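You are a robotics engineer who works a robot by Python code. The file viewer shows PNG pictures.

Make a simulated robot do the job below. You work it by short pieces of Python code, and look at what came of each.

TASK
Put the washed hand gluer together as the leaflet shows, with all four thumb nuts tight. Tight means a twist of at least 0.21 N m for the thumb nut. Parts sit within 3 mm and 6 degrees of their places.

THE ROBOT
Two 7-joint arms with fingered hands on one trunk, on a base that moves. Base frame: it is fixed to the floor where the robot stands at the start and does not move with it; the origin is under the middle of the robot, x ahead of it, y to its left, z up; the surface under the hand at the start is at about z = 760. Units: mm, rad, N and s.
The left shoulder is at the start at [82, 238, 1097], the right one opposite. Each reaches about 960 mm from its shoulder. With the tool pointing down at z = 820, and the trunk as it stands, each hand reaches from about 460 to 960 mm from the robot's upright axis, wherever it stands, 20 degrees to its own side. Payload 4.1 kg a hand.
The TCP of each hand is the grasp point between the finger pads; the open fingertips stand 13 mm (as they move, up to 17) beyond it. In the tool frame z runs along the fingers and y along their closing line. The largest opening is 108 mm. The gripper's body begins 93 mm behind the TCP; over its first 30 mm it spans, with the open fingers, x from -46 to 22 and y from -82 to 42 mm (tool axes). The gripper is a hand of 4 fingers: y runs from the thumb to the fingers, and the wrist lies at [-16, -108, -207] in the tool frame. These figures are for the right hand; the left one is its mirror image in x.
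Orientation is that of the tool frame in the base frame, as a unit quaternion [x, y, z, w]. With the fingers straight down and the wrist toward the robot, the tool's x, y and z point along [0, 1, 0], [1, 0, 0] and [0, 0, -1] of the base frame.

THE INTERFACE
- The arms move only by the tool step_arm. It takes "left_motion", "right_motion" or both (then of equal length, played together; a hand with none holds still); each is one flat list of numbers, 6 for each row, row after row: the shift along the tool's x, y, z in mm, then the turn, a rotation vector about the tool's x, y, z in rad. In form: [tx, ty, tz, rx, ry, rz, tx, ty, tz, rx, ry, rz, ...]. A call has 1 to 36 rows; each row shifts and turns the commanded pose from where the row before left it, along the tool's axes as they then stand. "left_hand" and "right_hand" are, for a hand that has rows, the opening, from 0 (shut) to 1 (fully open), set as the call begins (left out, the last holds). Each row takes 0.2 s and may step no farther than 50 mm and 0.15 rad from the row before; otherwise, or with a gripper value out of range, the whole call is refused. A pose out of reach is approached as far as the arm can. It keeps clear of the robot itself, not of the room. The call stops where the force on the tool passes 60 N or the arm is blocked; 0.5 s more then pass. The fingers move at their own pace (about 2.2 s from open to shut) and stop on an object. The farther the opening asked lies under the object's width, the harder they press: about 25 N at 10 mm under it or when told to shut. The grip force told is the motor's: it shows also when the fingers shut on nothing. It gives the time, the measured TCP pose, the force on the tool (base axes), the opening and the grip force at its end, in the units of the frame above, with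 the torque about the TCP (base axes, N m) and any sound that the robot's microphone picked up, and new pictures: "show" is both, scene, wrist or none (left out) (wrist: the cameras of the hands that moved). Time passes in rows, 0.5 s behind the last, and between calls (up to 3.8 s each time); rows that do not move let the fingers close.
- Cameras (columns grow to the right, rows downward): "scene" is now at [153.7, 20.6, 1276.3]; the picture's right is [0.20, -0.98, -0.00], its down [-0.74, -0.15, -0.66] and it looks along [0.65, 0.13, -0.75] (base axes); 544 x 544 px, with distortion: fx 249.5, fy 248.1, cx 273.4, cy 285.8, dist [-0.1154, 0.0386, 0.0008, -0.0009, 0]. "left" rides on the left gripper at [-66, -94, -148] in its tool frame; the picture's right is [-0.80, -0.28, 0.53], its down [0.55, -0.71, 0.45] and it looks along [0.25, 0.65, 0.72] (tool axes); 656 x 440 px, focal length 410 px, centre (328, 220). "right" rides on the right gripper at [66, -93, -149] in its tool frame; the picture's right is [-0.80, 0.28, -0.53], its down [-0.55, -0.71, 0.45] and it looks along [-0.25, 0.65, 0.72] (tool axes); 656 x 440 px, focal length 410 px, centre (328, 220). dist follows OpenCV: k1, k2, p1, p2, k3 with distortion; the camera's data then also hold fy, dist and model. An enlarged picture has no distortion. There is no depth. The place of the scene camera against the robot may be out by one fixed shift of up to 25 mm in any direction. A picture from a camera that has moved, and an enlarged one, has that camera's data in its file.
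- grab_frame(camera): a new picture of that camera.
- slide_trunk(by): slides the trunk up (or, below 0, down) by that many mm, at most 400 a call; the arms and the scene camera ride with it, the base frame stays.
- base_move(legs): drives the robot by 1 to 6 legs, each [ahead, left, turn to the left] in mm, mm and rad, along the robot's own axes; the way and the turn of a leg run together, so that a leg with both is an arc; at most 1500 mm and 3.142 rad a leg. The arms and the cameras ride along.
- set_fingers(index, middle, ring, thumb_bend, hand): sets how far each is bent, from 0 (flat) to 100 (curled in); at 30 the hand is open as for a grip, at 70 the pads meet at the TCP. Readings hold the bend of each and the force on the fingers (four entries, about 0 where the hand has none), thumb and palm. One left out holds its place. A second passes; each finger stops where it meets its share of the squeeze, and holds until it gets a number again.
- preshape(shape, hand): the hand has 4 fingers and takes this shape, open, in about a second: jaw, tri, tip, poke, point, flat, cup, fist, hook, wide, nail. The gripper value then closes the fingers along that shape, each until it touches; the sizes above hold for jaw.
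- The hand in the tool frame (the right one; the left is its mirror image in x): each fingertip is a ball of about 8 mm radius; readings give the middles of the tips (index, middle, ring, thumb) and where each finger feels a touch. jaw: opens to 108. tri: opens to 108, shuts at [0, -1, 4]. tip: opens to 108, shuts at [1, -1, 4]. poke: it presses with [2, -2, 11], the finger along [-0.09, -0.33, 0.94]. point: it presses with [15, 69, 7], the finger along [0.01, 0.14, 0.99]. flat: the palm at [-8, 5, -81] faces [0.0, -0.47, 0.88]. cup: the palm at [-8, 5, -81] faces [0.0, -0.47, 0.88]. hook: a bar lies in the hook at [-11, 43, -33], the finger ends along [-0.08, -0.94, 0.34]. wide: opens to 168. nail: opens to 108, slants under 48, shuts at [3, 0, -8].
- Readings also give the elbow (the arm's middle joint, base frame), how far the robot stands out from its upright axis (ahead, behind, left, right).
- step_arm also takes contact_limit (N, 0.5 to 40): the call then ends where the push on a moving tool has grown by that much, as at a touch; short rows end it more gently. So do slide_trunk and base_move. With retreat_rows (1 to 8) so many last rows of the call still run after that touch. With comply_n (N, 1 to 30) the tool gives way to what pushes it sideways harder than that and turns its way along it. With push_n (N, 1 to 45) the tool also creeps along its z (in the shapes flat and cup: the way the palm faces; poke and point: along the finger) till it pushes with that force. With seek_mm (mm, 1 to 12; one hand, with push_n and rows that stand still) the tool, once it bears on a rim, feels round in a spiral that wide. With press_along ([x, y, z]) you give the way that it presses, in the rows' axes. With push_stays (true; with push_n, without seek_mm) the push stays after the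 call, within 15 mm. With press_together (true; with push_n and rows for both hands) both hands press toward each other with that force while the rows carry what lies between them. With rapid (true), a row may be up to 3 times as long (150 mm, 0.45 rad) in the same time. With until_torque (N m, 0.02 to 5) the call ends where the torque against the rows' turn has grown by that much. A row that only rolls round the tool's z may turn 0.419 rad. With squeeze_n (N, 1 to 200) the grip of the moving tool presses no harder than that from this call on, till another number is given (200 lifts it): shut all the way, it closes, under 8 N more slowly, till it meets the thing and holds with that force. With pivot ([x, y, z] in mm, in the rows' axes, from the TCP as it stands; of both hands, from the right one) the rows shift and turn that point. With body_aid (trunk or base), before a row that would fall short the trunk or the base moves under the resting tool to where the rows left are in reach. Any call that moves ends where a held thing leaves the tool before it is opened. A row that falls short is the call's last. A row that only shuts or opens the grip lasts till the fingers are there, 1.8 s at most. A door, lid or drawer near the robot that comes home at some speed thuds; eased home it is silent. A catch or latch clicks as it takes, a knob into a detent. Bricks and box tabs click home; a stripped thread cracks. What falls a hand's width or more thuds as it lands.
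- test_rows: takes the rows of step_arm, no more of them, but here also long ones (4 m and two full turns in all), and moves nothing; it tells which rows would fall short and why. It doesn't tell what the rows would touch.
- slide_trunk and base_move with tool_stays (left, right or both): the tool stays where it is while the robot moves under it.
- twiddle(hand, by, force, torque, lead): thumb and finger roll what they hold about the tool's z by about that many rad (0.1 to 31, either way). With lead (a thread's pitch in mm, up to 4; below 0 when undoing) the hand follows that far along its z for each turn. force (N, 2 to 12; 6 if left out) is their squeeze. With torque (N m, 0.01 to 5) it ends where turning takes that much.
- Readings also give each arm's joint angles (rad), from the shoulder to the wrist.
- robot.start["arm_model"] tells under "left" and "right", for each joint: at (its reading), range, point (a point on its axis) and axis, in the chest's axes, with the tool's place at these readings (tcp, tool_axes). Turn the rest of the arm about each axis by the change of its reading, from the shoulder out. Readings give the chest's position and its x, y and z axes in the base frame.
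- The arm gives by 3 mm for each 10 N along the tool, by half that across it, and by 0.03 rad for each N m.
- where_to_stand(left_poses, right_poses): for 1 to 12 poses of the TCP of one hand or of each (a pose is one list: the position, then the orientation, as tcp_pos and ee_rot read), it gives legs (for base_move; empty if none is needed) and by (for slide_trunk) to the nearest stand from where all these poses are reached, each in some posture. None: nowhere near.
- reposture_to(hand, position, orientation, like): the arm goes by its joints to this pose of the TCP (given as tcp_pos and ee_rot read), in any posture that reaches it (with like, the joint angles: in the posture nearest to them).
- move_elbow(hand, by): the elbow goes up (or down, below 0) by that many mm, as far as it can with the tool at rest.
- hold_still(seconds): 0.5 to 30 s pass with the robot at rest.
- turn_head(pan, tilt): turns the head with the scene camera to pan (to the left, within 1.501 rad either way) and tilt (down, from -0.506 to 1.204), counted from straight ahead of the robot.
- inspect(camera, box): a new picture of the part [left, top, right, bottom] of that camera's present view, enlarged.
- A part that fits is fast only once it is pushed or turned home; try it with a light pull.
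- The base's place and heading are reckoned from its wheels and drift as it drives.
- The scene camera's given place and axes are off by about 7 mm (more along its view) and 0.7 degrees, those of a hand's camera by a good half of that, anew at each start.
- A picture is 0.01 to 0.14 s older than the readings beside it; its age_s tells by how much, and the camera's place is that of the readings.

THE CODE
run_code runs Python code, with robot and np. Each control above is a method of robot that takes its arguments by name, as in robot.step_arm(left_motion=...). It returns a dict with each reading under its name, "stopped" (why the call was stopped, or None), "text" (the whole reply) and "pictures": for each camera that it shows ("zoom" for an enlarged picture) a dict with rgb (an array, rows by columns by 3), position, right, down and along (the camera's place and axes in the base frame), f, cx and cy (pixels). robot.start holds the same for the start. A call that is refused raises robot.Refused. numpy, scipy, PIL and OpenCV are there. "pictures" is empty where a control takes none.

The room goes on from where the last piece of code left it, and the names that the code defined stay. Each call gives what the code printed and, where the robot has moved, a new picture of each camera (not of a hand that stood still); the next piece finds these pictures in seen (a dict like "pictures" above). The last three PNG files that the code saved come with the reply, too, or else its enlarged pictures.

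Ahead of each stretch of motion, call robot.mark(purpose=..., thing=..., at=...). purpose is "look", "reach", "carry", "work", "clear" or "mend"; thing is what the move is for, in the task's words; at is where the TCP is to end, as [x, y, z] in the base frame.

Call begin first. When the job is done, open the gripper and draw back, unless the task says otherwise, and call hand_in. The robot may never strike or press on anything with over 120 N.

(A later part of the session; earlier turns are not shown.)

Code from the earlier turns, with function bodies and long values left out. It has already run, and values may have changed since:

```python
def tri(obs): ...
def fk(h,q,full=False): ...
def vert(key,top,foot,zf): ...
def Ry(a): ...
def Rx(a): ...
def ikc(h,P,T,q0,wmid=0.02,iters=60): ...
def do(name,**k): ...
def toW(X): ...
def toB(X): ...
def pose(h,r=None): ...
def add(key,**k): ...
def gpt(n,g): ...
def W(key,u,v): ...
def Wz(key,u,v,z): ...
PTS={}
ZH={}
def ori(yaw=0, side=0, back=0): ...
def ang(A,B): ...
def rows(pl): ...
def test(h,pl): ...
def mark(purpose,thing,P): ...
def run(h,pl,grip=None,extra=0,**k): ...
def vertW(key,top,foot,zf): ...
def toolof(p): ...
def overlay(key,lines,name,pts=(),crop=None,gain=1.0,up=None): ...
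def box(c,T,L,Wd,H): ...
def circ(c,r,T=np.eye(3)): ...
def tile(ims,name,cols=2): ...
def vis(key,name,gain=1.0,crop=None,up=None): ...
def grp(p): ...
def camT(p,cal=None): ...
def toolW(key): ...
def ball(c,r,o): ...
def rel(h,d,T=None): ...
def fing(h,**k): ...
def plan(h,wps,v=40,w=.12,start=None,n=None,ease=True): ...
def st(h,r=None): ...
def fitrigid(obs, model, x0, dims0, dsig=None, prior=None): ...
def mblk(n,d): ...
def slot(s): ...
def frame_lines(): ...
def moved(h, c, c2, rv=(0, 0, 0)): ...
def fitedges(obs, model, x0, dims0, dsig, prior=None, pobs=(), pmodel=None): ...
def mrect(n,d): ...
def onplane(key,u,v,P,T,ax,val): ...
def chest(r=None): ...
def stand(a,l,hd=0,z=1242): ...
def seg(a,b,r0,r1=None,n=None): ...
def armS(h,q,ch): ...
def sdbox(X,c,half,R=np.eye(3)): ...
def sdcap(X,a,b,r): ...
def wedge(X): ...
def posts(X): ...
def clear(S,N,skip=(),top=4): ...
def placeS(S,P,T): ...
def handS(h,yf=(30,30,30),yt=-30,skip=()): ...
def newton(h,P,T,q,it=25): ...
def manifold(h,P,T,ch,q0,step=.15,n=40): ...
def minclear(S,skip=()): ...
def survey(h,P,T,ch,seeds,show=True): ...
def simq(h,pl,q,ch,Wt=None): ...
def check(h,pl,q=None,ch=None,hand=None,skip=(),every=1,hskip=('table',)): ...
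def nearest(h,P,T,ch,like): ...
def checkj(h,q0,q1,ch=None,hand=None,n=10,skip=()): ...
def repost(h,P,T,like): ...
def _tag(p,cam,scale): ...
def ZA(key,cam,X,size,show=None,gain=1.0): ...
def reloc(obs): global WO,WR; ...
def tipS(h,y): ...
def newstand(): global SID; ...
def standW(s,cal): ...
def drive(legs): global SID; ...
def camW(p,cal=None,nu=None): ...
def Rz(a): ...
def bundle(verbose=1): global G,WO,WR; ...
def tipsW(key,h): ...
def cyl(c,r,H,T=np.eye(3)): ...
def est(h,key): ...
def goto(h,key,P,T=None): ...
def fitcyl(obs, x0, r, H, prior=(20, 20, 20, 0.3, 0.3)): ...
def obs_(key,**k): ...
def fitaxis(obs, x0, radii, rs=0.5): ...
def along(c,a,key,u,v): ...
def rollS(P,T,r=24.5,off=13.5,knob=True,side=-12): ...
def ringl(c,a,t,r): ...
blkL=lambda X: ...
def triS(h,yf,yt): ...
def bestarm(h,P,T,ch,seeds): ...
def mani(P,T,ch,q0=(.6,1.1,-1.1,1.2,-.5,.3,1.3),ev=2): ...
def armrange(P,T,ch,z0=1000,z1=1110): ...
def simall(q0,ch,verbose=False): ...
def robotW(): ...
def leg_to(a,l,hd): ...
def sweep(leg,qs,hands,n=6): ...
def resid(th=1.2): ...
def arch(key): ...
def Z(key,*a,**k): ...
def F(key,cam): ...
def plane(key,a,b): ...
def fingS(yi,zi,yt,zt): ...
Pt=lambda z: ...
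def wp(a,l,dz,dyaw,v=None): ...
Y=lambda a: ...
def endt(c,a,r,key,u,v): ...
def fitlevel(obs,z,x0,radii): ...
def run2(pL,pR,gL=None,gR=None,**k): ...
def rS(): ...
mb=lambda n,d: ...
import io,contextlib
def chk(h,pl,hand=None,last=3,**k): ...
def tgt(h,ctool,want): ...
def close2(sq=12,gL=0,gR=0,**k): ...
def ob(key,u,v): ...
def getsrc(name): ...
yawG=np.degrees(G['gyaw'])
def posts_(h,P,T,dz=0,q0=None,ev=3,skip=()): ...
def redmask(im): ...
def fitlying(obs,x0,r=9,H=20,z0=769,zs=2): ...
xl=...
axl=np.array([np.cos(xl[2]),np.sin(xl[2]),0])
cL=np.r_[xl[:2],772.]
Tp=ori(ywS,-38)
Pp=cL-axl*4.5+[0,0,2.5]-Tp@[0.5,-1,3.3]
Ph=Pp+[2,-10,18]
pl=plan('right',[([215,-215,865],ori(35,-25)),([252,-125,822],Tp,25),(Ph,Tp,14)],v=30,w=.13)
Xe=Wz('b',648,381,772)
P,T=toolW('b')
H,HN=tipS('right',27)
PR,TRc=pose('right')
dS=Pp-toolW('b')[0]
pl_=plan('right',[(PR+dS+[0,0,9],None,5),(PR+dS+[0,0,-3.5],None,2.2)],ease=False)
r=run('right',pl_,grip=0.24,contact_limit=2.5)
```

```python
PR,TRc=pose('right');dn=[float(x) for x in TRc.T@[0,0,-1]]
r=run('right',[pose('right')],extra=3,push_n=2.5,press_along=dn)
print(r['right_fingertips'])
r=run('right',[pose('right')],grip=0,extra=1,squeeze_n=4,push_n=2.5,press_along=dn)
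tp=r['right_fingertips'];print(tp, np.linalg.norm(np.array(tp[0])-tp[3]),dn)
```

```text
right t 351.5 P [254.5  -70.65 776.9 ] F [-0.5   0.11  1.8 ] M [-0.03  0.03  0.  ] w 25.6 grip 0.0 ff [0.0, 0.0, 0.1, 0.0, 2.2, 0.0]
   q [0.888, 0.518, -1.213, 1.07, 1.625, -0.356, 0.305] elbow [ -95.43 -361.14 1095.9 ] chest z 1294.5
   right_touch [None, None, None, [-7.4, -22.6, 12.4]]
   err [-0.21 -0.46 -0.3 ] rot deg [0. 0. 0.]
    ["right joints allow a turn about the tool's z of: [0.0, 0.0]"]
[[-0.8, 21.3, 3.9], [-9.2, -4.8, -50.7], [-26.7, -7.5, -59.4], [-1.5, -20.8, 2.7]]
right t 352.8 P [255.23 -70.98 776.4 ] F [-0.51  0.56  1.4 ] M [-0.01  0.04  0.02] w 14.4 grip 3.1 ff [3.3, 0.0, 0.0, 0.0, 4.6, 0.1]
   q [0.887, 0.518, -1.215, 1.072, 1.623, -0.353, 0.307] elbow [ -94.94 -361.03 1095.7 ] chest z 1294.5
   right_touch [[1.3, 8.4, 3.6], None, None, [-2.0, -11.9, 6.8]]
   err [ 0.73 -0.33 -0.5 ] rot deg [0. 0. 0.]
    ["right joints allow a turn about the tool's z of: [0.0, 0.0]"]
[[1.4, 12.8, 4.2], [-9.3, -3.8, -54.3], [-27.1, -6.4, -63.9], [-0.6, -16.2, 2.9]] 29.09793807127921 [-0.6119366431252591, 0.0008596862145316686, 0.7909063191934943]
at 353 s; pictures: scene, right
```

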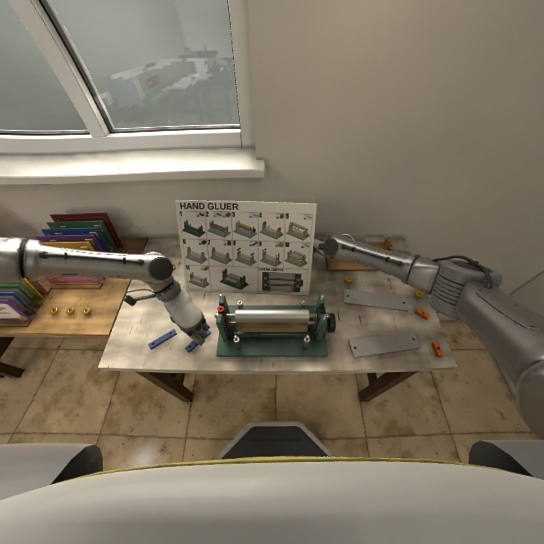

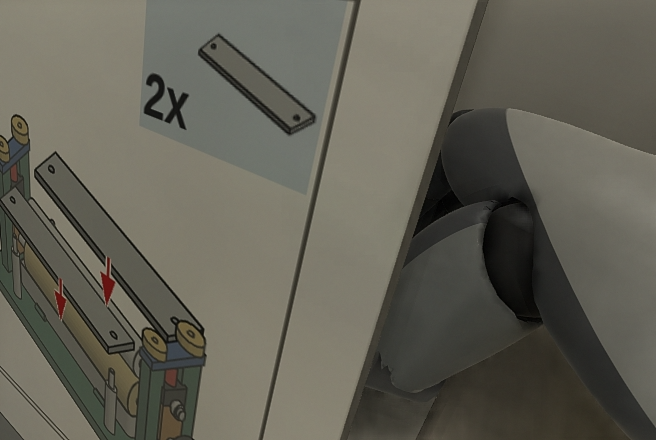

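```python
PR,TRc=pose('right')
Td=ori(75,50);Pd=np.array([32,-285,760+14.0])-Td@[0.5,-1.5,3.5]
pl2=plan('right',[(PR+[0,-12,14],TRc,18),([236,-133,810],ori(25,-27)),([165,-200,808],ori(48,0)),([70,-262,797],ori(70,36)),(Pd+[0,0,6],Td)],v=34,w=.145)
b=io.StringIO()
with contextlib.redirect_stdout(b): q2=check('right',pl2,hand=tipS('right',15),hskip=('table',))
print('\n'.join(l[-75:] for l in b.getvalue().split('\n')[1:9]),len(pl2))
mark('mend','fallen red sleeve',Pd)
r=run('right',pl2)
tp=r['right_fingertips'];print(tp)
P,T=pose('right')
ZA('b','right',P+T@[0,0,4],110,'a.png',gain=1.5)
if not r['stopped'] and r['right_width']>7:
    r=run('right',plan('right',[(P+[0,0,-11],None)],v=2.8,ease=False),contact_limit=1.5)
    print(r['right_fingertips'])
    P,T=pose('right')
    ZA('b2','right',P+T@[0,0,4],110,'b.png',gain=1.5)
    ZA('s','scene',P,70,'c.png',gain=1.3)
```

```text
.94 el [ -93. -370. 1102.] (55, 'wrist', 'leaflet') (20, 'index', 'wedge') 
.98 el [ -93. -382. 1110.] (65, 'wrist', 'leaflet') (31, 'index', 'wedge') 
.05 el [ -93. -403. 1126.] (85, 'wrist', 'leaflet') (38, 'curled', 'rack') 
11 el [ -97. -424. 1141.] (106, 'wrist', 'leaflet') (25, 'curled', 'rack') 
13 el [-103. -442. 1151.] (126, 'wrist', 'leaflet') (23, 'curled', 'rack') 
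1.03 el [-112. -459. 1158.] (123, 'wrist', 'posts') (24, 'curled', 'rack') 
0.94 el [-124. -475. 1162.] (118, 'wrist', 'posts') (28, 'curled', 'rack') 
86 el [-136. -490. 1163.] (116, 'wrist', 'posts') (37, 'index', 'leaflet')  17
right t 356.9 P [  27.22 -282.02  782.2 ] F [ 0.05 -0.13  0.7 ] M [-0.    0.01  0.03] w 12.2 grip 3.0 ff [2.8, 0.0, 0.0, 0.0, 2.9, 0.0]
   q [-0.033, 0.913, -0.826, 1.822, -0.518, -0.232, 0.145] elbow [-403.83 -532.24 1040.  ] chest z 1292.9
   right_touch [[0.2, 8.0, 4.0], None, None, [-0.2, -7.8, 3.1]]
   err [-2.89  0.92 -0.43] rot deg [0.52 0.09 0.02]
    ["right joints allow a turn about the tool's z of: [1.047, -3.84]"]
[[1.2, 14.3, 3.4], [-8.8, -4.0, -58.2], [-26.8, -6.1, -65.9], [-0.1, -15.0, 2.9]]
STOPPED: stopped in row 4 (right hand): the force on the tool changed by as much as was asked; the commanded pose now lies on the row's line, as far along as the tool got
right t 358.2 P [  27.75 -280.84  776.4 ] F [-0.46  0.21  0.2 ] M [0.01 0.03 0.01] w 12.7 grip 2.7 ff [2.2, 0.0, 0.0, 0.0, 2.1, 0.0]
   q [-0.035, 0.897, -0.82, 1.805, -0.524, -0.222, 0.14] elbow [-402.75 -530.1  1039.4 ] chest z 1292.9
   right_touch [[1.0, 7.5, 3.8], None, None, [0.3, -9.5, 1.8]]
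   err [0.54 1.18 5.2 ] rot deg [-0.05  0.18 -0.05]
    ["right joints allow a turn about the tool's z of: [1.047, -3.84]", "stopped in row 4 (right hand): the force on the tool changed by as much as was asked; the commanded pose now lies on the row's line, as far along as the tool got"]
[[1.5, 13.1, 3.6], [-8.8, -4.0, -58.2], [-26.8, -6.1, -65.9], [-0.1, -15.0, 2.9]]
at 358 s; pictures: scene, right, a.png, b.png, c.png
```

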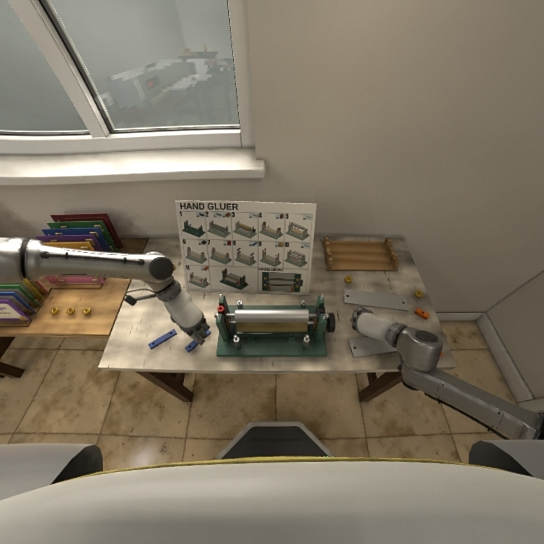

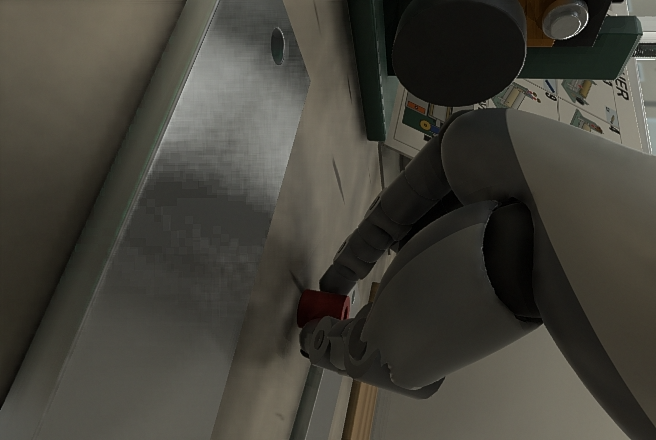

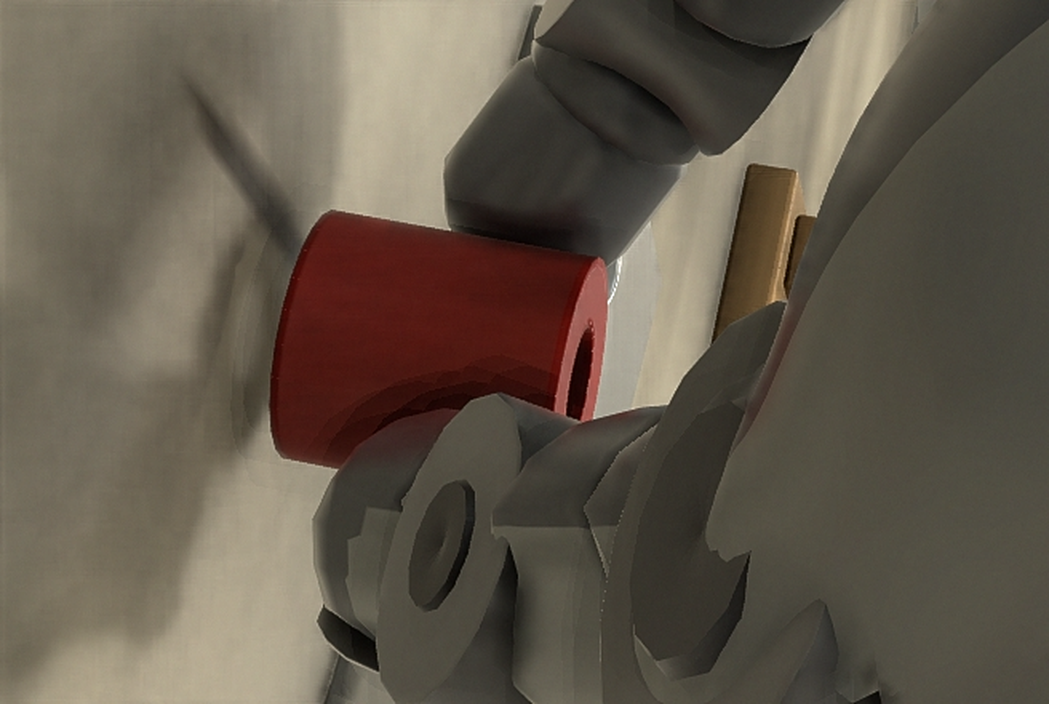

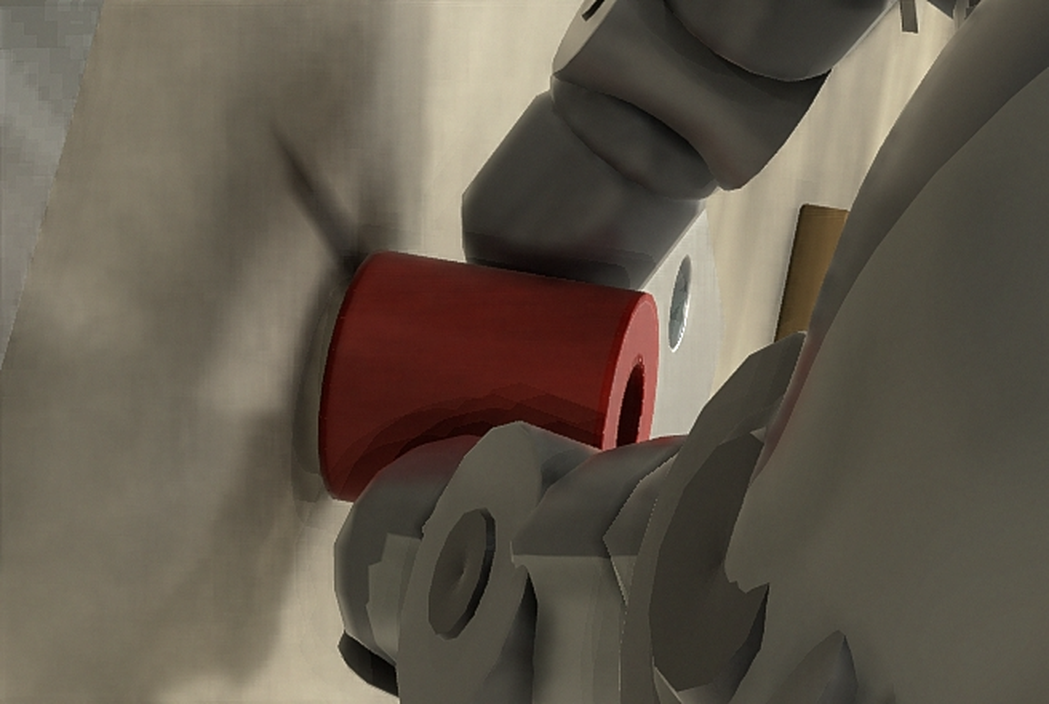

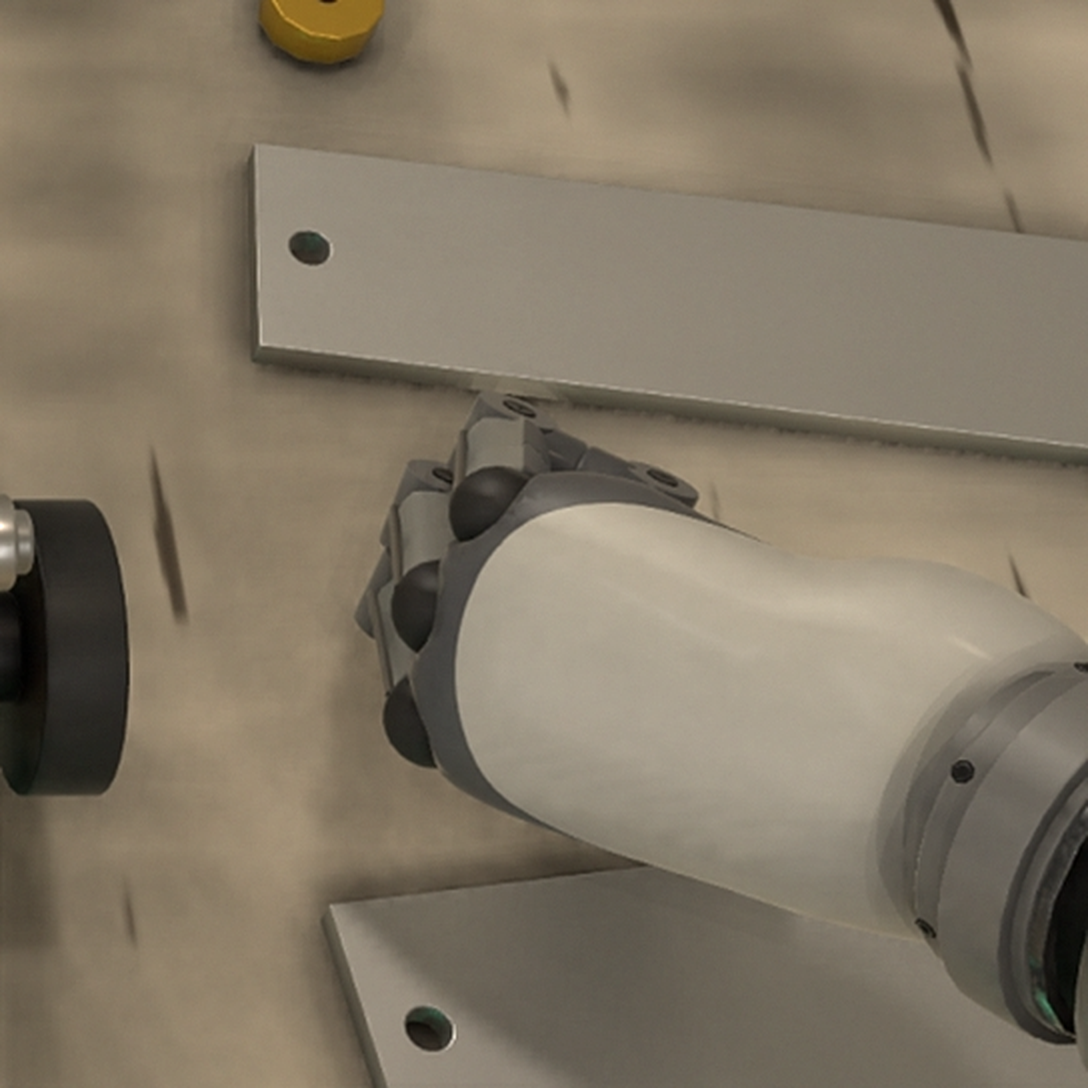

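```python
PR,TRc=pose('right');cS=PR+TRc@[0.5,-1,3.5];print(cS)
Tq=ori(88,0);Pq=np.r_[cS[:2],808]
pl=[(PR,TRc)]*3+plan('right',[(PR+[0,0,12],ori(78,38)),(Pq,Tq)],v=20,w=.14)
b=io.StringIO()
with contextlib.redirect_stdout(b): q2=check('right',pl,hand=tipS('right',30),hskip=('table',))
print(b.getvalue()[-700:])
r=run('right',pl,grip=0.42)
r=do('preshape',shape='tri',hand='right');st('right',r);print(r['right_fingertips'])
ZA('b','right',np.r_[cS[:2],775],130,'a.png',gain=1.5)
ZA('s','scene',np.r_[cS[:2],790],80,'c.png',gain=1.3)
```

```text
[  29.76 -282.39  773.74]
1.92  0.15 -0.17  0.23] lim4 0.59 el [-244. -580. 1194.] (157, 'wrist', 'table') (74, 'index', 'yellow') 
8 [  28. -281.  803.] [ 0.96  1.23 -1.88  1.9   0.35 -0.05  0.23] lim4 0.61 el [-195. -565. 1242.] (177, 'wrist', 'table') (78, 'index', 'yellow') 
9 [  29. -282.  806.] [ 1.24  1.16 -2.21  1.84  0.49  0.13  0.29] lim3 0.35 el [-144. -533. 1286.] (191, 'wrist', 'table') (82, 'index', 'yellow') 
10 [  30. -282.  808.] [ 1.38  1.06 -2.41  1.76  0.53  0.3   0.38] lim3 0.15 el [-110. -502. 1308.] (195, 'wrist', 'table') (85, 'index', 'yellow') 
11 [  30. -282.  808.] [ 1.42  1.02 -2.48  1.72  0.53  0.38  0.43] lim3 0.08 el [ -97. -488. 1314.] (196, 'wrist', 'table') (86, 'index', 'yellow') 

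right t 362.1 P [  31.26 -284.5   807.1 ] F [-0.98 -1.2  -0.1 ] M [ 0.01 -0.   -0.03] w 44.5 grip 0.1 ff [0.0, 0.0, 0.0, 0.0, 0.1, 0.1]
   q [1.396, 1.04, -2.454, 1.726, 0.499, 0.363, 0.44] elbow [-106.18 -490.82 1309.9 ] chest z 1294.8
   err [ 1.49 -2.11 -0.9 ] rot deg [ 0.12 -0.5  -0.05]
    ["right joints allow a turn about the tool's z of: [2.793, -4.538]"]
right t 363.0 P [  31.28 -283.97  806.8 ] F [-0.13 -0.05  0.  ] M [-0.03  0.    0.02] w 100.8 grip 0.0 ff [0.0, 0.1, 0.0, 0.0, 0.1, 0.0]
   q [1.398, 1.037, -2.457, 1.724, 0.499, 0.365, 0.442] elbow [-100.45 -492.96 1310.7 ] chest z 1294.8
[[7.8, 60.2, 4.1], [-9.2, 55.9, 4.9], [-27.9, -7.8, -60.0], [-6.6, -61.4, 1.7]]
at 363 s; pictures: scene, right, a.png, c.png
```

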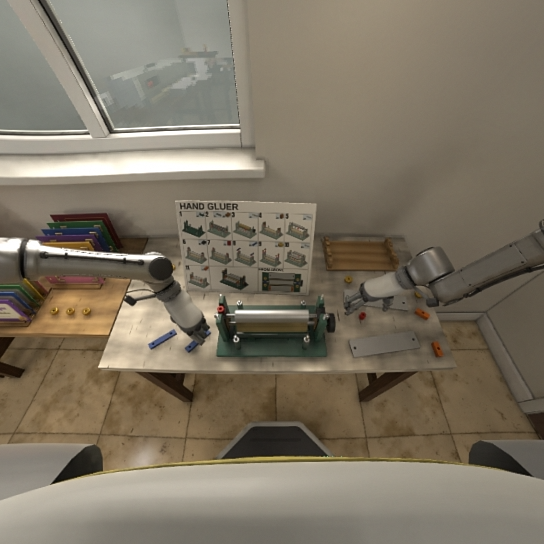

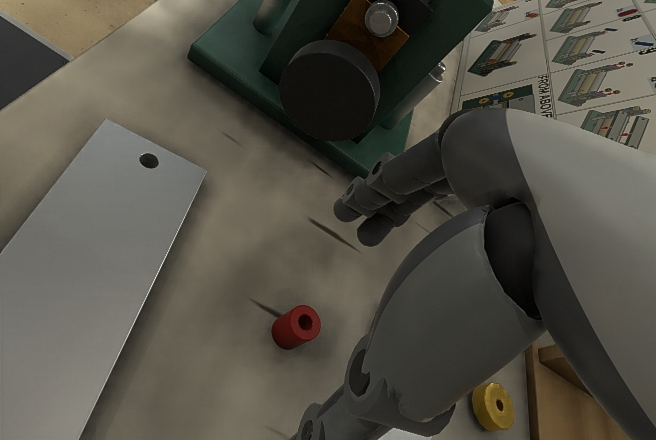

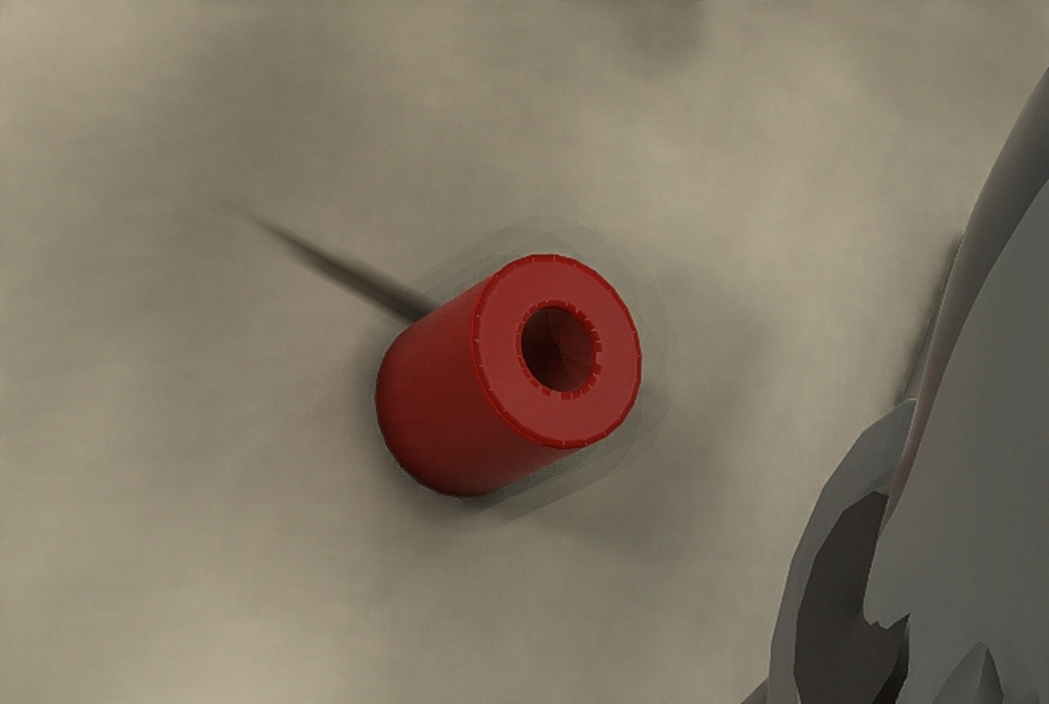

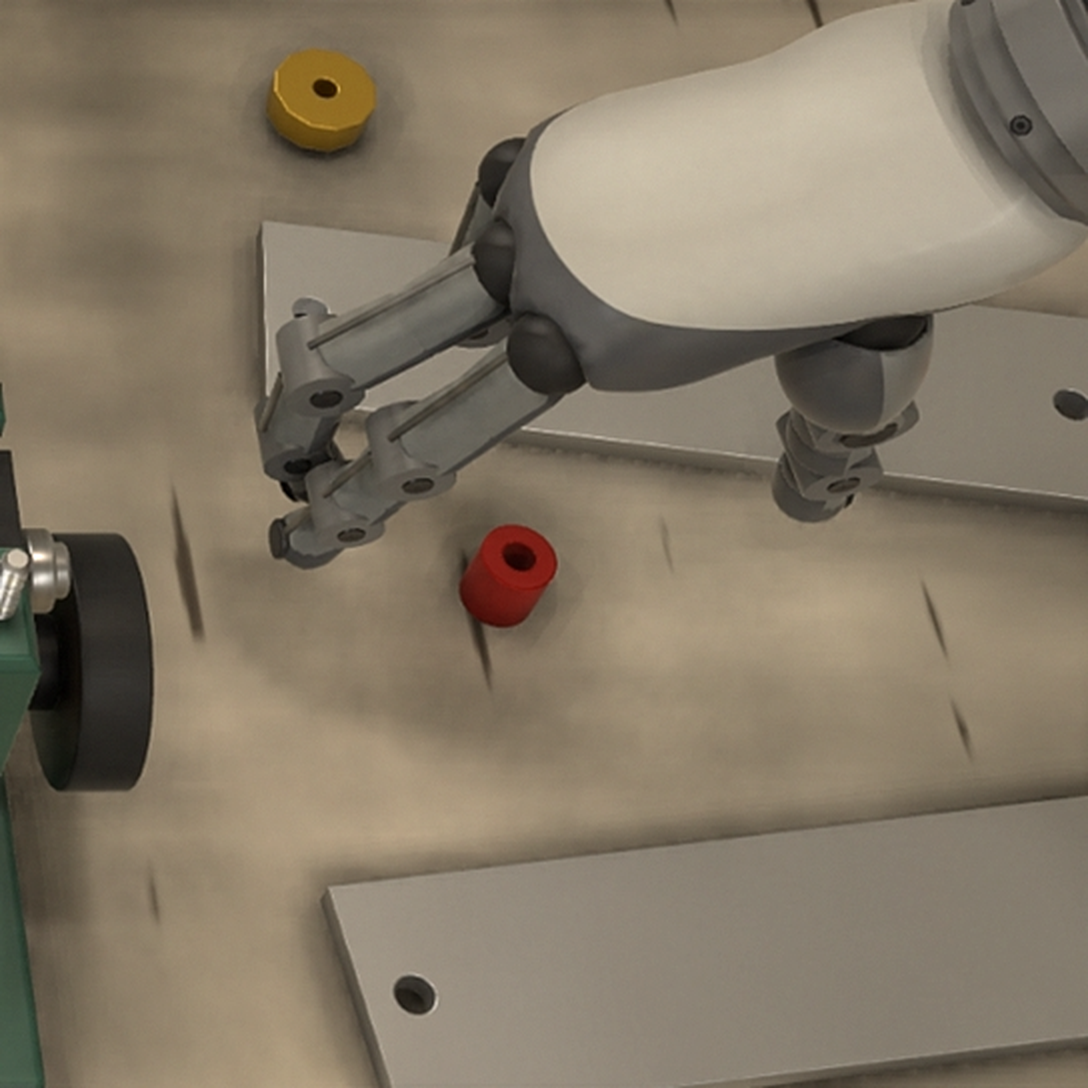

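```python
F('bf','right')
add('bf',p2a=(149,161),nut1=(500,405));add('b',red3=(558,350));add('s',red3=(519,556),nut1=(325,88),p2a=(414,994),p1b=(1073,404),stud_RF=(14,561));ZH['red3']=20
bundle(0);print(PTS['red3'])
X=Wz('b',558,350,780);P,T=toolW('b');print(X,P,T.T@(X-P))
PR,TRc=pose('right')
Pg=PR+TRc@(T.T@(X-P)-np.array([0,0,-1.5]))
print('grasp',Pg)
print('here');_=posts_('right',Pg,Tq,ev=4)
Ti=ori(90+yawG)
print('slot');_=posts_('right',np.r_[slot('R')[:2],912],Ti,ev=4)
pl=plan('right',[(Pg,Tq)],v=14)
pl2=plan('right',[(Pg+[0,0,25],None,16),([0,-225,880],Ti),(np.r_[slot('R')[:2]+[0,-45],932],Ti),(np.r_[slot('R')[:2]+[0,-5],930],Ti,20),(np.r_[slot('R')[:2],912],Ti,10)],v=30,start=(Pg,Tq))
b=io.StringIO()
with contextlib.redirect_stdout(b): q2=check('right',pl+pl2[1:],hand=triS('right',13,-15),every=2)
print(b.getvalue());test('right',pl+pl2[1:])
```

```text
[  31.06 -283.48  780.01]
[  31.  -283.6  780. ] [  30.37 -285.11  807.69] [-0.43  1.4  27.7 ]
grasp [  31.93 -282.5   777.6 ]
here
     [ 1.41  0.91 -2.55  1.68  0.8   0.41  0.21] lim3 0.01 el [ -76. -461. 1297.] (172, 'wrist', 'table')
     [ 1.28  1.   -2.36  1.61  0.38  0.38  0.55] lim3 0.20 el [-103. -493. 1274.] (159, 'wrist', 'table')
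     [ 1.15  1.05 -2.15  1.52 -0.04  0.42  0.88] lim3 0.41 el [-128. -514. 1248.] (149, 'wrist', 'table')
     [ 0.99  1.08 -1.88  1.44 -0.44  0.52  1.18] lim3 0.68 el [-154. -530. 1217.] (142, 'wrist', 'table')
     [ 0.8   1.08 -1.54  1.38 -0.8   0.65  1.41] lim3 1.02 el [-183. -539. 1179.] (139, 'wrist', 'table')
     [ 0.6   1.02 -1.15  1.34 -1.12  0.84  1.57] lim6 1.17 el [-216. -537. 1131.] (139, 'wrist', 'table')
     [ 0.42  0.89 -0.75  1.31 -1.42  1.06  1.64] lim6 0.94 el [-248. -519. 1076.] (139, 'wrist', 'table')
     [ 0.29  0.7  -0.36  1.3  -1.72  1.32  1.64] lim6 0.69 el [-274. -477. 1019.] (139, 'wrist', 'table')
     [ 0.24  0.47 -0.    1.32 -2.03  1.58  1.57] lim6 0.43 el [-287. -414.  972.] (139, 'wrist', 'table')
     [ 0.25  0.23  0.34  1.36 -2.36  1.81  1.41] lim6 0.20 el [-283. -339.  944.] (122, 'elbow', 'table')
slot
     [ 0.25  0.17 -0.19  2.16  0.93 -1.96 -0.77] lim6 0.05 el [-282. -297.  936.] (118, 'elbow', 'table')
     [ 0.32  0.5  -0.42  2.19  1.12 -1.63 -0.58] lim4 0.33 el [-260. -410.  980.] (162, 'elbow', 'table')
     [ 0.47  0.8  -0.71  2.2   1.24 -1.27 -0.45] lim4 0.31 el [-223. -490. 1062.] (185, 'wrist', 'posts')
     [ 0.72  1.   -1.07  2.22  1.3  -0.93 -0.35] lim4 0.30 el [-181. -525. 1154.] (185, 'wrist', 'posts')
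     [ 1.03  1.09 -1.47  2.22  1.3  -0.64 -0.25] lim4 0.29 el [-142. -525. 1237.] (186, 'wrist', 'posts')
     [ 1.33  1.08 -1.87  2.22  1.23 -0.37 -0.11] lim4 0.30 el [-108. -501. 1309.] (186, 'wrist', 'posts')
     [ 1.53  1.01 -2.18  2.19  0.97 -0.15  0.18] lim4 0.32 el [ -85. -470. 1354.] (185, 'wrist', 'posts')
     [ 1.58  0.98 -2.3   2.14  0.57 -0.03  0.58] lim3 0.26 el [ -79. -459. 1364.] (183, 'wrist', 'posts')
     [ 1.57  0.98 -2.33  2.06  0.15  0.05  0.99] lim3 0.24 el [ -78. -459. 1361.] (184, 'wrist', 'posts')
     [ 1.54  0.99 -2.27  1.97 -0.27  0.12  1.39] lim3 0.29 el [ -81. -464. 1352.] (184, 'wrist', 'posts')
     [ 1.46  1.02 -2.13  1.9  -0.68  0.23  1.78] lim3 0.43 el [ -88. -477. 1332.] (183, 'wrist', 'posts')
     [ 1.3   1.05 -1.87  1.85 -1.05  0.39  2.09] lim4 0.66 el [-105. -497. 1296.] (183, 'wrist', 'posts')
0 [  31. -284.  807.] [ 1.4   1.04 -2.46  1.72  0.5   0.36  0.44] lim3 0.11 el [-103. -495. 1312.] (196, 'wrist', 'table') (95, 'index', 'yellow') 
2 [  32. -283.  791.] [ 1.36  1.01 -2.44  1.69  0.51  0.37  0.43] lim3 0.12 el [ -99. -491. 1298.] (181, 'wrist', 'table') (91, 'index', 'yellow') 
4 [  32. -283.  778.] [ 1.33  0.99 -2.43  1.65  0.52  0.37  0.43] lim3 0.13 el [ -97. -488. 1286.] (168, 'wrist', 'table') (90, 'index', 'yellow') 
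6 [  32. -283.  798.] [ 1.38  1.02 -2.46  1.7   0.51  0.37  0.45] lim3 0.11 el [ -99. -491. 1305.] (187, 'wrist', 'table') (91, 'index', 'yellow') 
8 [  21. -266.  839.] [ 1.49  1.06 -2.49  1.83  0.48  0.32  0.48] lim3 0.08 el [-103. -494. 1340.] (227, 'wrist', 'table') (80, 'index', 'silver') 
10 [   1. -227.  878.] [ 1.57  1.09 -2.48  2.    0.47  0.21  0.52] lim3 0.09 el [-106. -493. 1368.] (226, 'wrist', 'posts') (53, 'index', 'silver') 
12 [ -12. -192.  922.] [ 1.68  1.09 -2.48  2.13  0.48  0.13  0.58] lim3 0.08 el [-107. -485. 1400.] (235, 'wrist', 'posts') (38, 'middle', 'posts') 
14 [ -14. -151.  932.] [ 1.67  1.04 -2.4   2.17  0.51  0.04  0.63] lim3 0.17 el [ -94. -470. 1396.] (217, 'wrist', 'posts') (15, 'middle', 'posts') 
16 [ -14. -129.  923.] [ 1.62  1.   -2.33  2.16  0.51 -0.02  0.64] lim3 0.23 el [ -83. -462. 1379.] (197, 'wrist', 'posts') (13, 'index', 'posts') 
18 [ -14. -127.  912.] [ 1.59  1.   -2.31  2.14  0.5  -0.03  0.64] lim3 0.25 el [ -81. -462. 1367.] (188, 'wrist', 'posts') (6, 'middle', 'posts') 

18 rows: every row is in reach
right fingertips at the last pose, as now bent (base frame): [[579.0, 32.0, 908.0], [596.0, 37.0, 908.0], [639.0, -17.0, 972.0], [643.0, -74.0, 910.0]]
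at 363 s; pictures: scene
```

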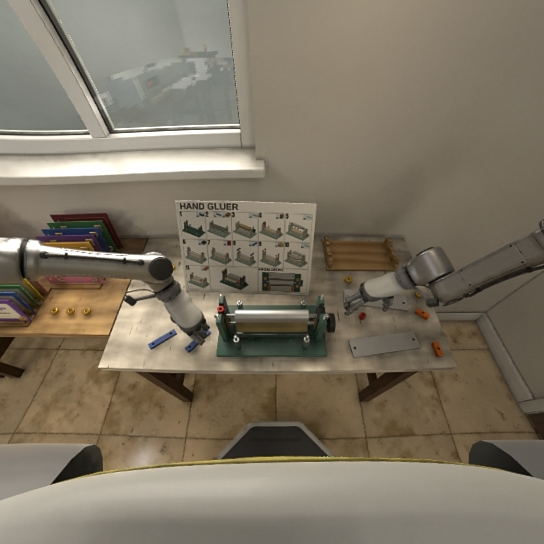

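```python
mark('reach','red sleeve',Pg)
r=run('right',plan('right',[(Pg+[0,0,0.5],Tq)],v=8),grip=0.33)
print(r['right_fingertips'])
r=run('right',[pose('right')],grip=0,extra=1,squeeze_n=7);print(r['right_fingertips'])
ZA('b','right',PTS['red3'],110,'a.png',gain=1.5)
ZA('s','scene',PTS['red3'],60,'c.png',gain=1.3)
```

```text
right t 364.8 P [  30.34 -282.98  780.1 ] F [-0.98  0.01  0.1 ] M [ 0.    0.01 -0.04] w 40.3 grip 0.0 ff [0.1, 0.1, 0.0, 0.1, 0.1, 0.0]
   q [1.326, 1.009, -2.409, 1.66, 0.456, 0.361, 0.475] elbow [-102.63 -491.1  1285.  ] chest z 1290.0
   err [-1.59 -0.48  2.  ] rot deg [-0.41 -0.26  0.06]
    ["right joints allow a turn about the tool's z of: [3.491, -4.538]"]
[[10.1, 28.1, 4.6], [-8.7, 27.4, 4.2], [-26.3, -6.4, -60.3], [-3.1, -28.8, 2.3]]
right t 366.3 P [  30.3  -283.07  780.2 ] F [-0.11 -0.5   1.2 ] M [-0.01 -0.    0.01] w 8.2 grip 3.7 ff [1.4, 1.8, 0.0, 0.1, 3.0, 0.1]
   q [1.326, 1.009, -2.409, 1.66, 0.454, 0.361, 0.475] elbow [-102.63 -491.1  1285.  ] chest z 1290.1
   right_touch [[6.7, 8.4, 5.2], [-4.3, 8.0, 3.8], None, [-0.5, -8.6, 3.7]]
   err [-0.04 -0.09  0.1 ] rot deg [0. 0. 0.]
    ["right joints allow a turn about the tool's z of: [3.491, -4.538]"]
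[[10.2, 12.4, 4.6], [-9.0, 12.0, 3.9], [-27.6, -8.5, -59.7], [-0.5, -15.2, 4.5]]
at 366 s; pictures: scene, right, a.png, c.png
```

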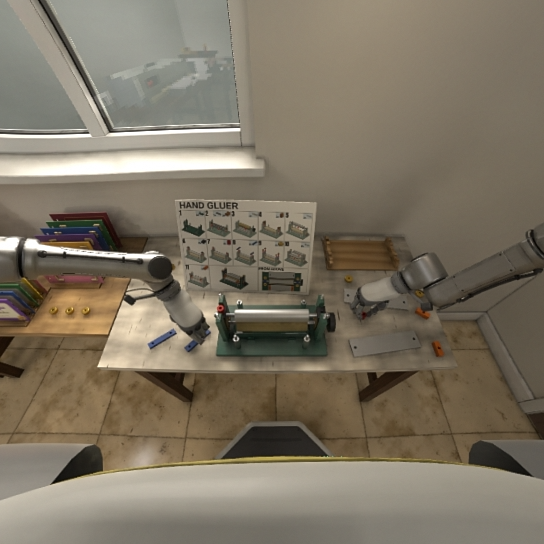

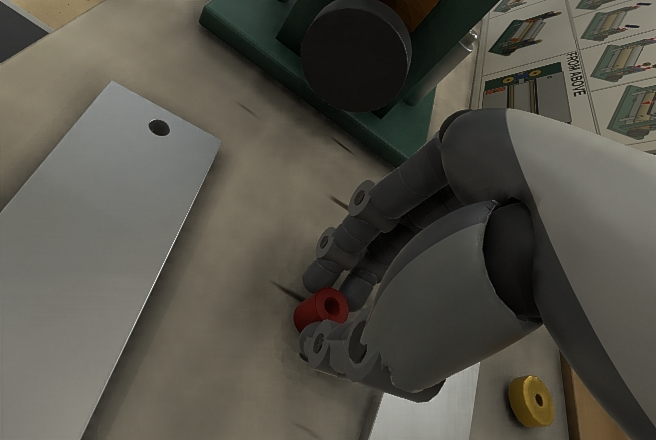

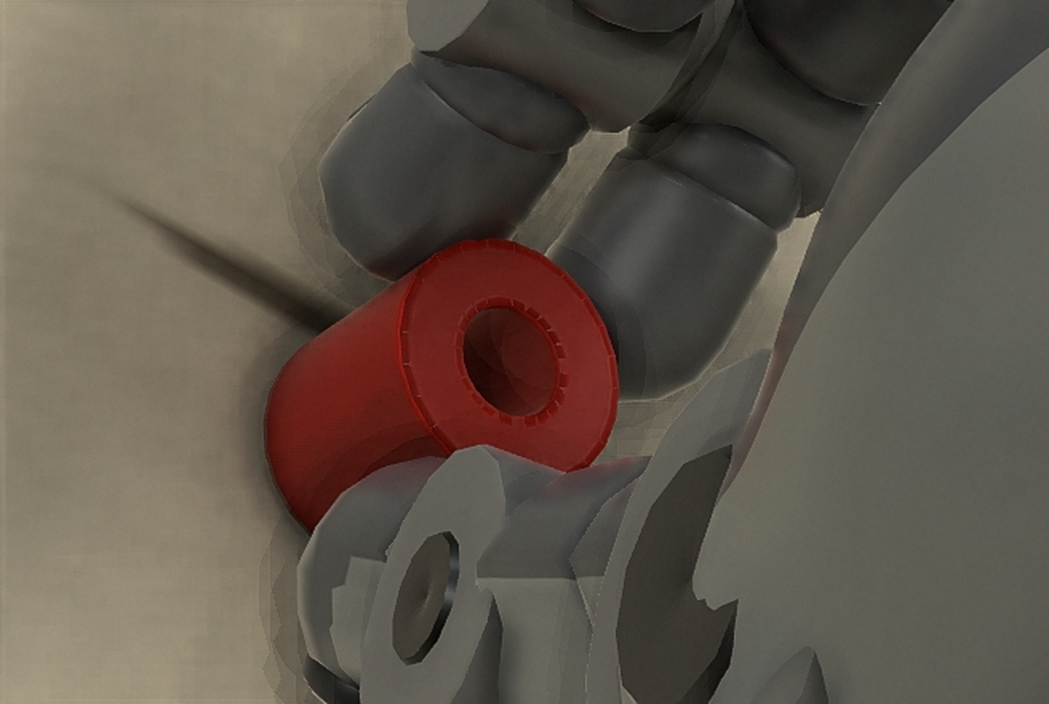

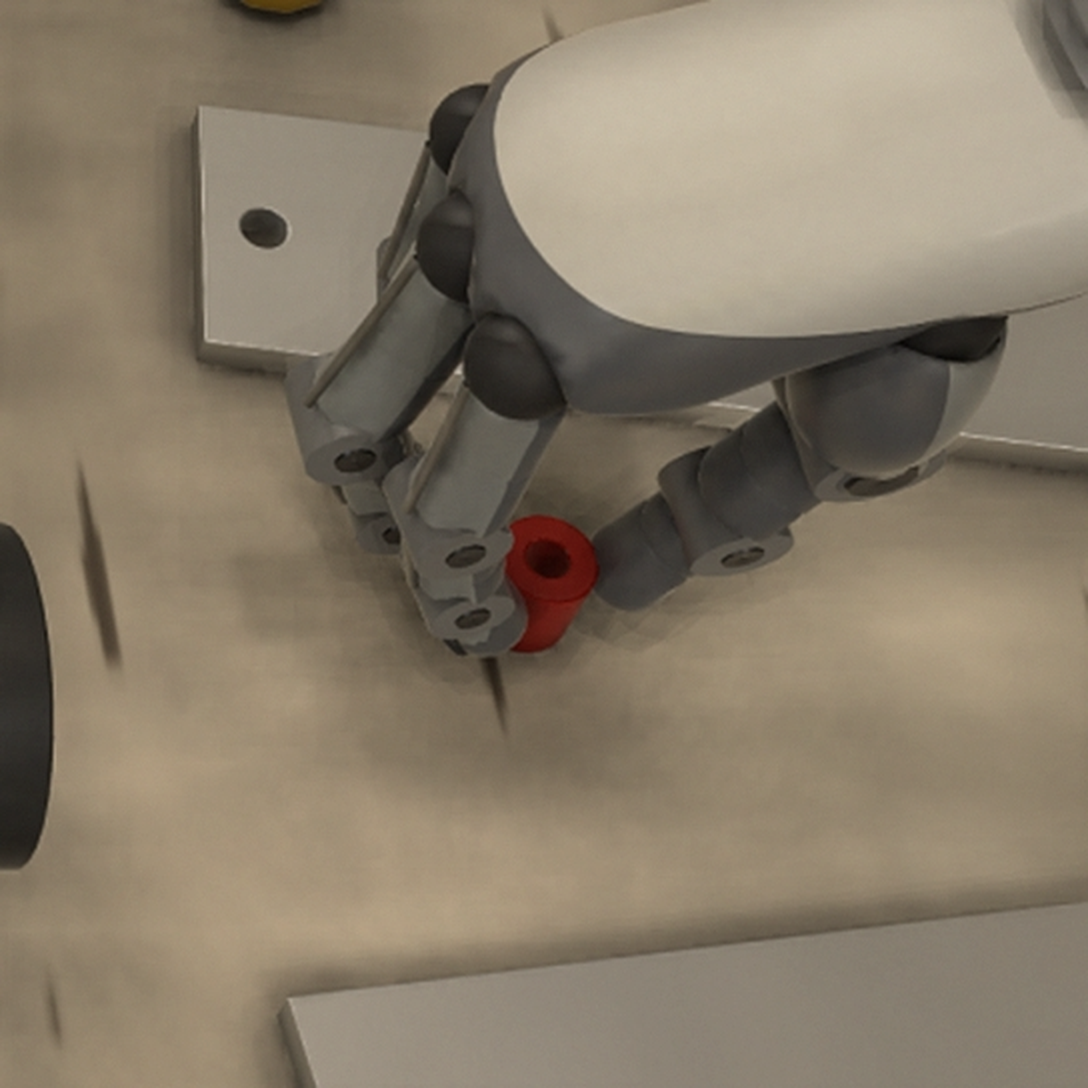

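```python
F('bf','right');add('bf',p2a=(159,128),nut1=(539,399));add('s',p1a=(263,228));bundle(0)
oR=[('b','top',[(485,239),(401,330),(619,385),(560,268),(600,320),(425,262),(415,400),(590,458)]),('b','hole',[(512,361)]),('b','bot',[(265,425),(280,372),(285,495)]),('b','side',[(310,340),(385,293)]),
    ('s','hole',[(547,559)]),('s','top',[(545,516),(599,563),(555,601)]),('s','bot',[(530,651)]),('s','side',[(575,618)])]
t=fitcyl(oR,np.r_[PTS['red3'][:2],760],9,20,prior=(2,2,1,.2,.2))
P,T=toolW('b');SB=T.T@(t[:3]-P);print(SB,P)
hr=np.r_[slot('R')[:2],893]-Ti@SB;print(hr)
PR,TRc=pose('right')
pl2=plan('right',[(PR+[0,0,25],None,16),([0,-225,880],Ti),(hr+[0,-45,20],Ti),(hr+[0,-5,18],Ti,20),(hr,Ti,10)],v=30)
_=chk('right',pl2,hand=triS('right',12,-15))
H,HN=triS('right',12,-15)
for dz in (0,-8,-12,-16):print(dz,clear(placeS(H,hr+[0,0,dz],Ti),HN,('table',),3))
```

```text
bottom [  30.78 -284.53  759.86] tilt [-1.47 -1.1 ] sd [0.17 0.27 0.2 ] [0.92 0.57] res [-0.1  -0.09 -0.01 -0.09 -0.15  0.06 -0.07 -0.29 -0.06  0.06  0.01 -0.1  -0.03 -0.37  0.14 -0.21  0.13 -0.14  0.13 -0.25  0.05 -0.23 -0.18  0.3 ]
[ 0.74 -0.27 19.99] [  31.48 -284.21  779.86]
[ -13.37 -127.04  912.99]
right 15 rows; min lim 0.08 min clear [(7, 'middle', 'posts', '14'), (10, 'index', 'posts', '13')] q_end [ 1.6   0.99 -2.33  2.13  0.44 -0.01  0.7 ]
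0 [(7, 'middle', 'posts'), (8, 'index', 'posts'), (11, 'thumb', 'posts')]
-8 [(0, 'middle', 'posts'), (2, 'index', 'posts'), (7, 'thumb', 'posts')]
-12 [(-1, 'middle', 'posts'), (1, 'index', 'posts'), (7, 'thumb', 'posts')]
-16 [(-1, 'middle', 'posts'), (1, 'index', 'posts'), (7, 'thumb', 'posts')]
at 366 s; pictures: none, as the robot has not moved
```

```python
mark('carry','red sleeve',hr)
r=run('right',pl2);print(r['right_fingertips'])
ZA('b','right',np.r_[slot('R')[:2],895],130,'a.png',gain=1.3)
Z('b2','right',[100,0,460,300],'b.png')
ZA('s','scene',np.r_[slot('R')[:2],895],80,'c.png',gain=1.3)
```

```text
right t 369.7 P [ -10.42 -127.4   912.2 ] F [0.21 0.23 0.3 ] M [ 0.02  0.01 -0.02] w 9.0 grip 7.3 ff [3.5, 5.0, 0.1, 0.0, 6.6, 0.0]
   q [1.588, 0.991, -2.327, 2.1, 0.325, 0.019, 0.815] elbow [ -77.45 -458.46 1365.4 ] chest z 1292.2
   right_touch [[5.6, 8.3, 4.2], [-4.8, 6.4, 3.5], None, [-0.3, -7.0, 3.7]]
   err [ 2.95 -0.36 -0.79] rot deg [ 0.39  0.15 -0.22]
    ["right joints allow a turn about the tool's z of: [2.618, -4.887]"]
[[8.9, 12.7, 3.7], [-9.1, 10.3, 3.8], [-27.0, -3.8, -71.7], [0.1, -12.9, 3.0]]
at 370 s; pictures: scene, right, a.png, b.png, c.png
```

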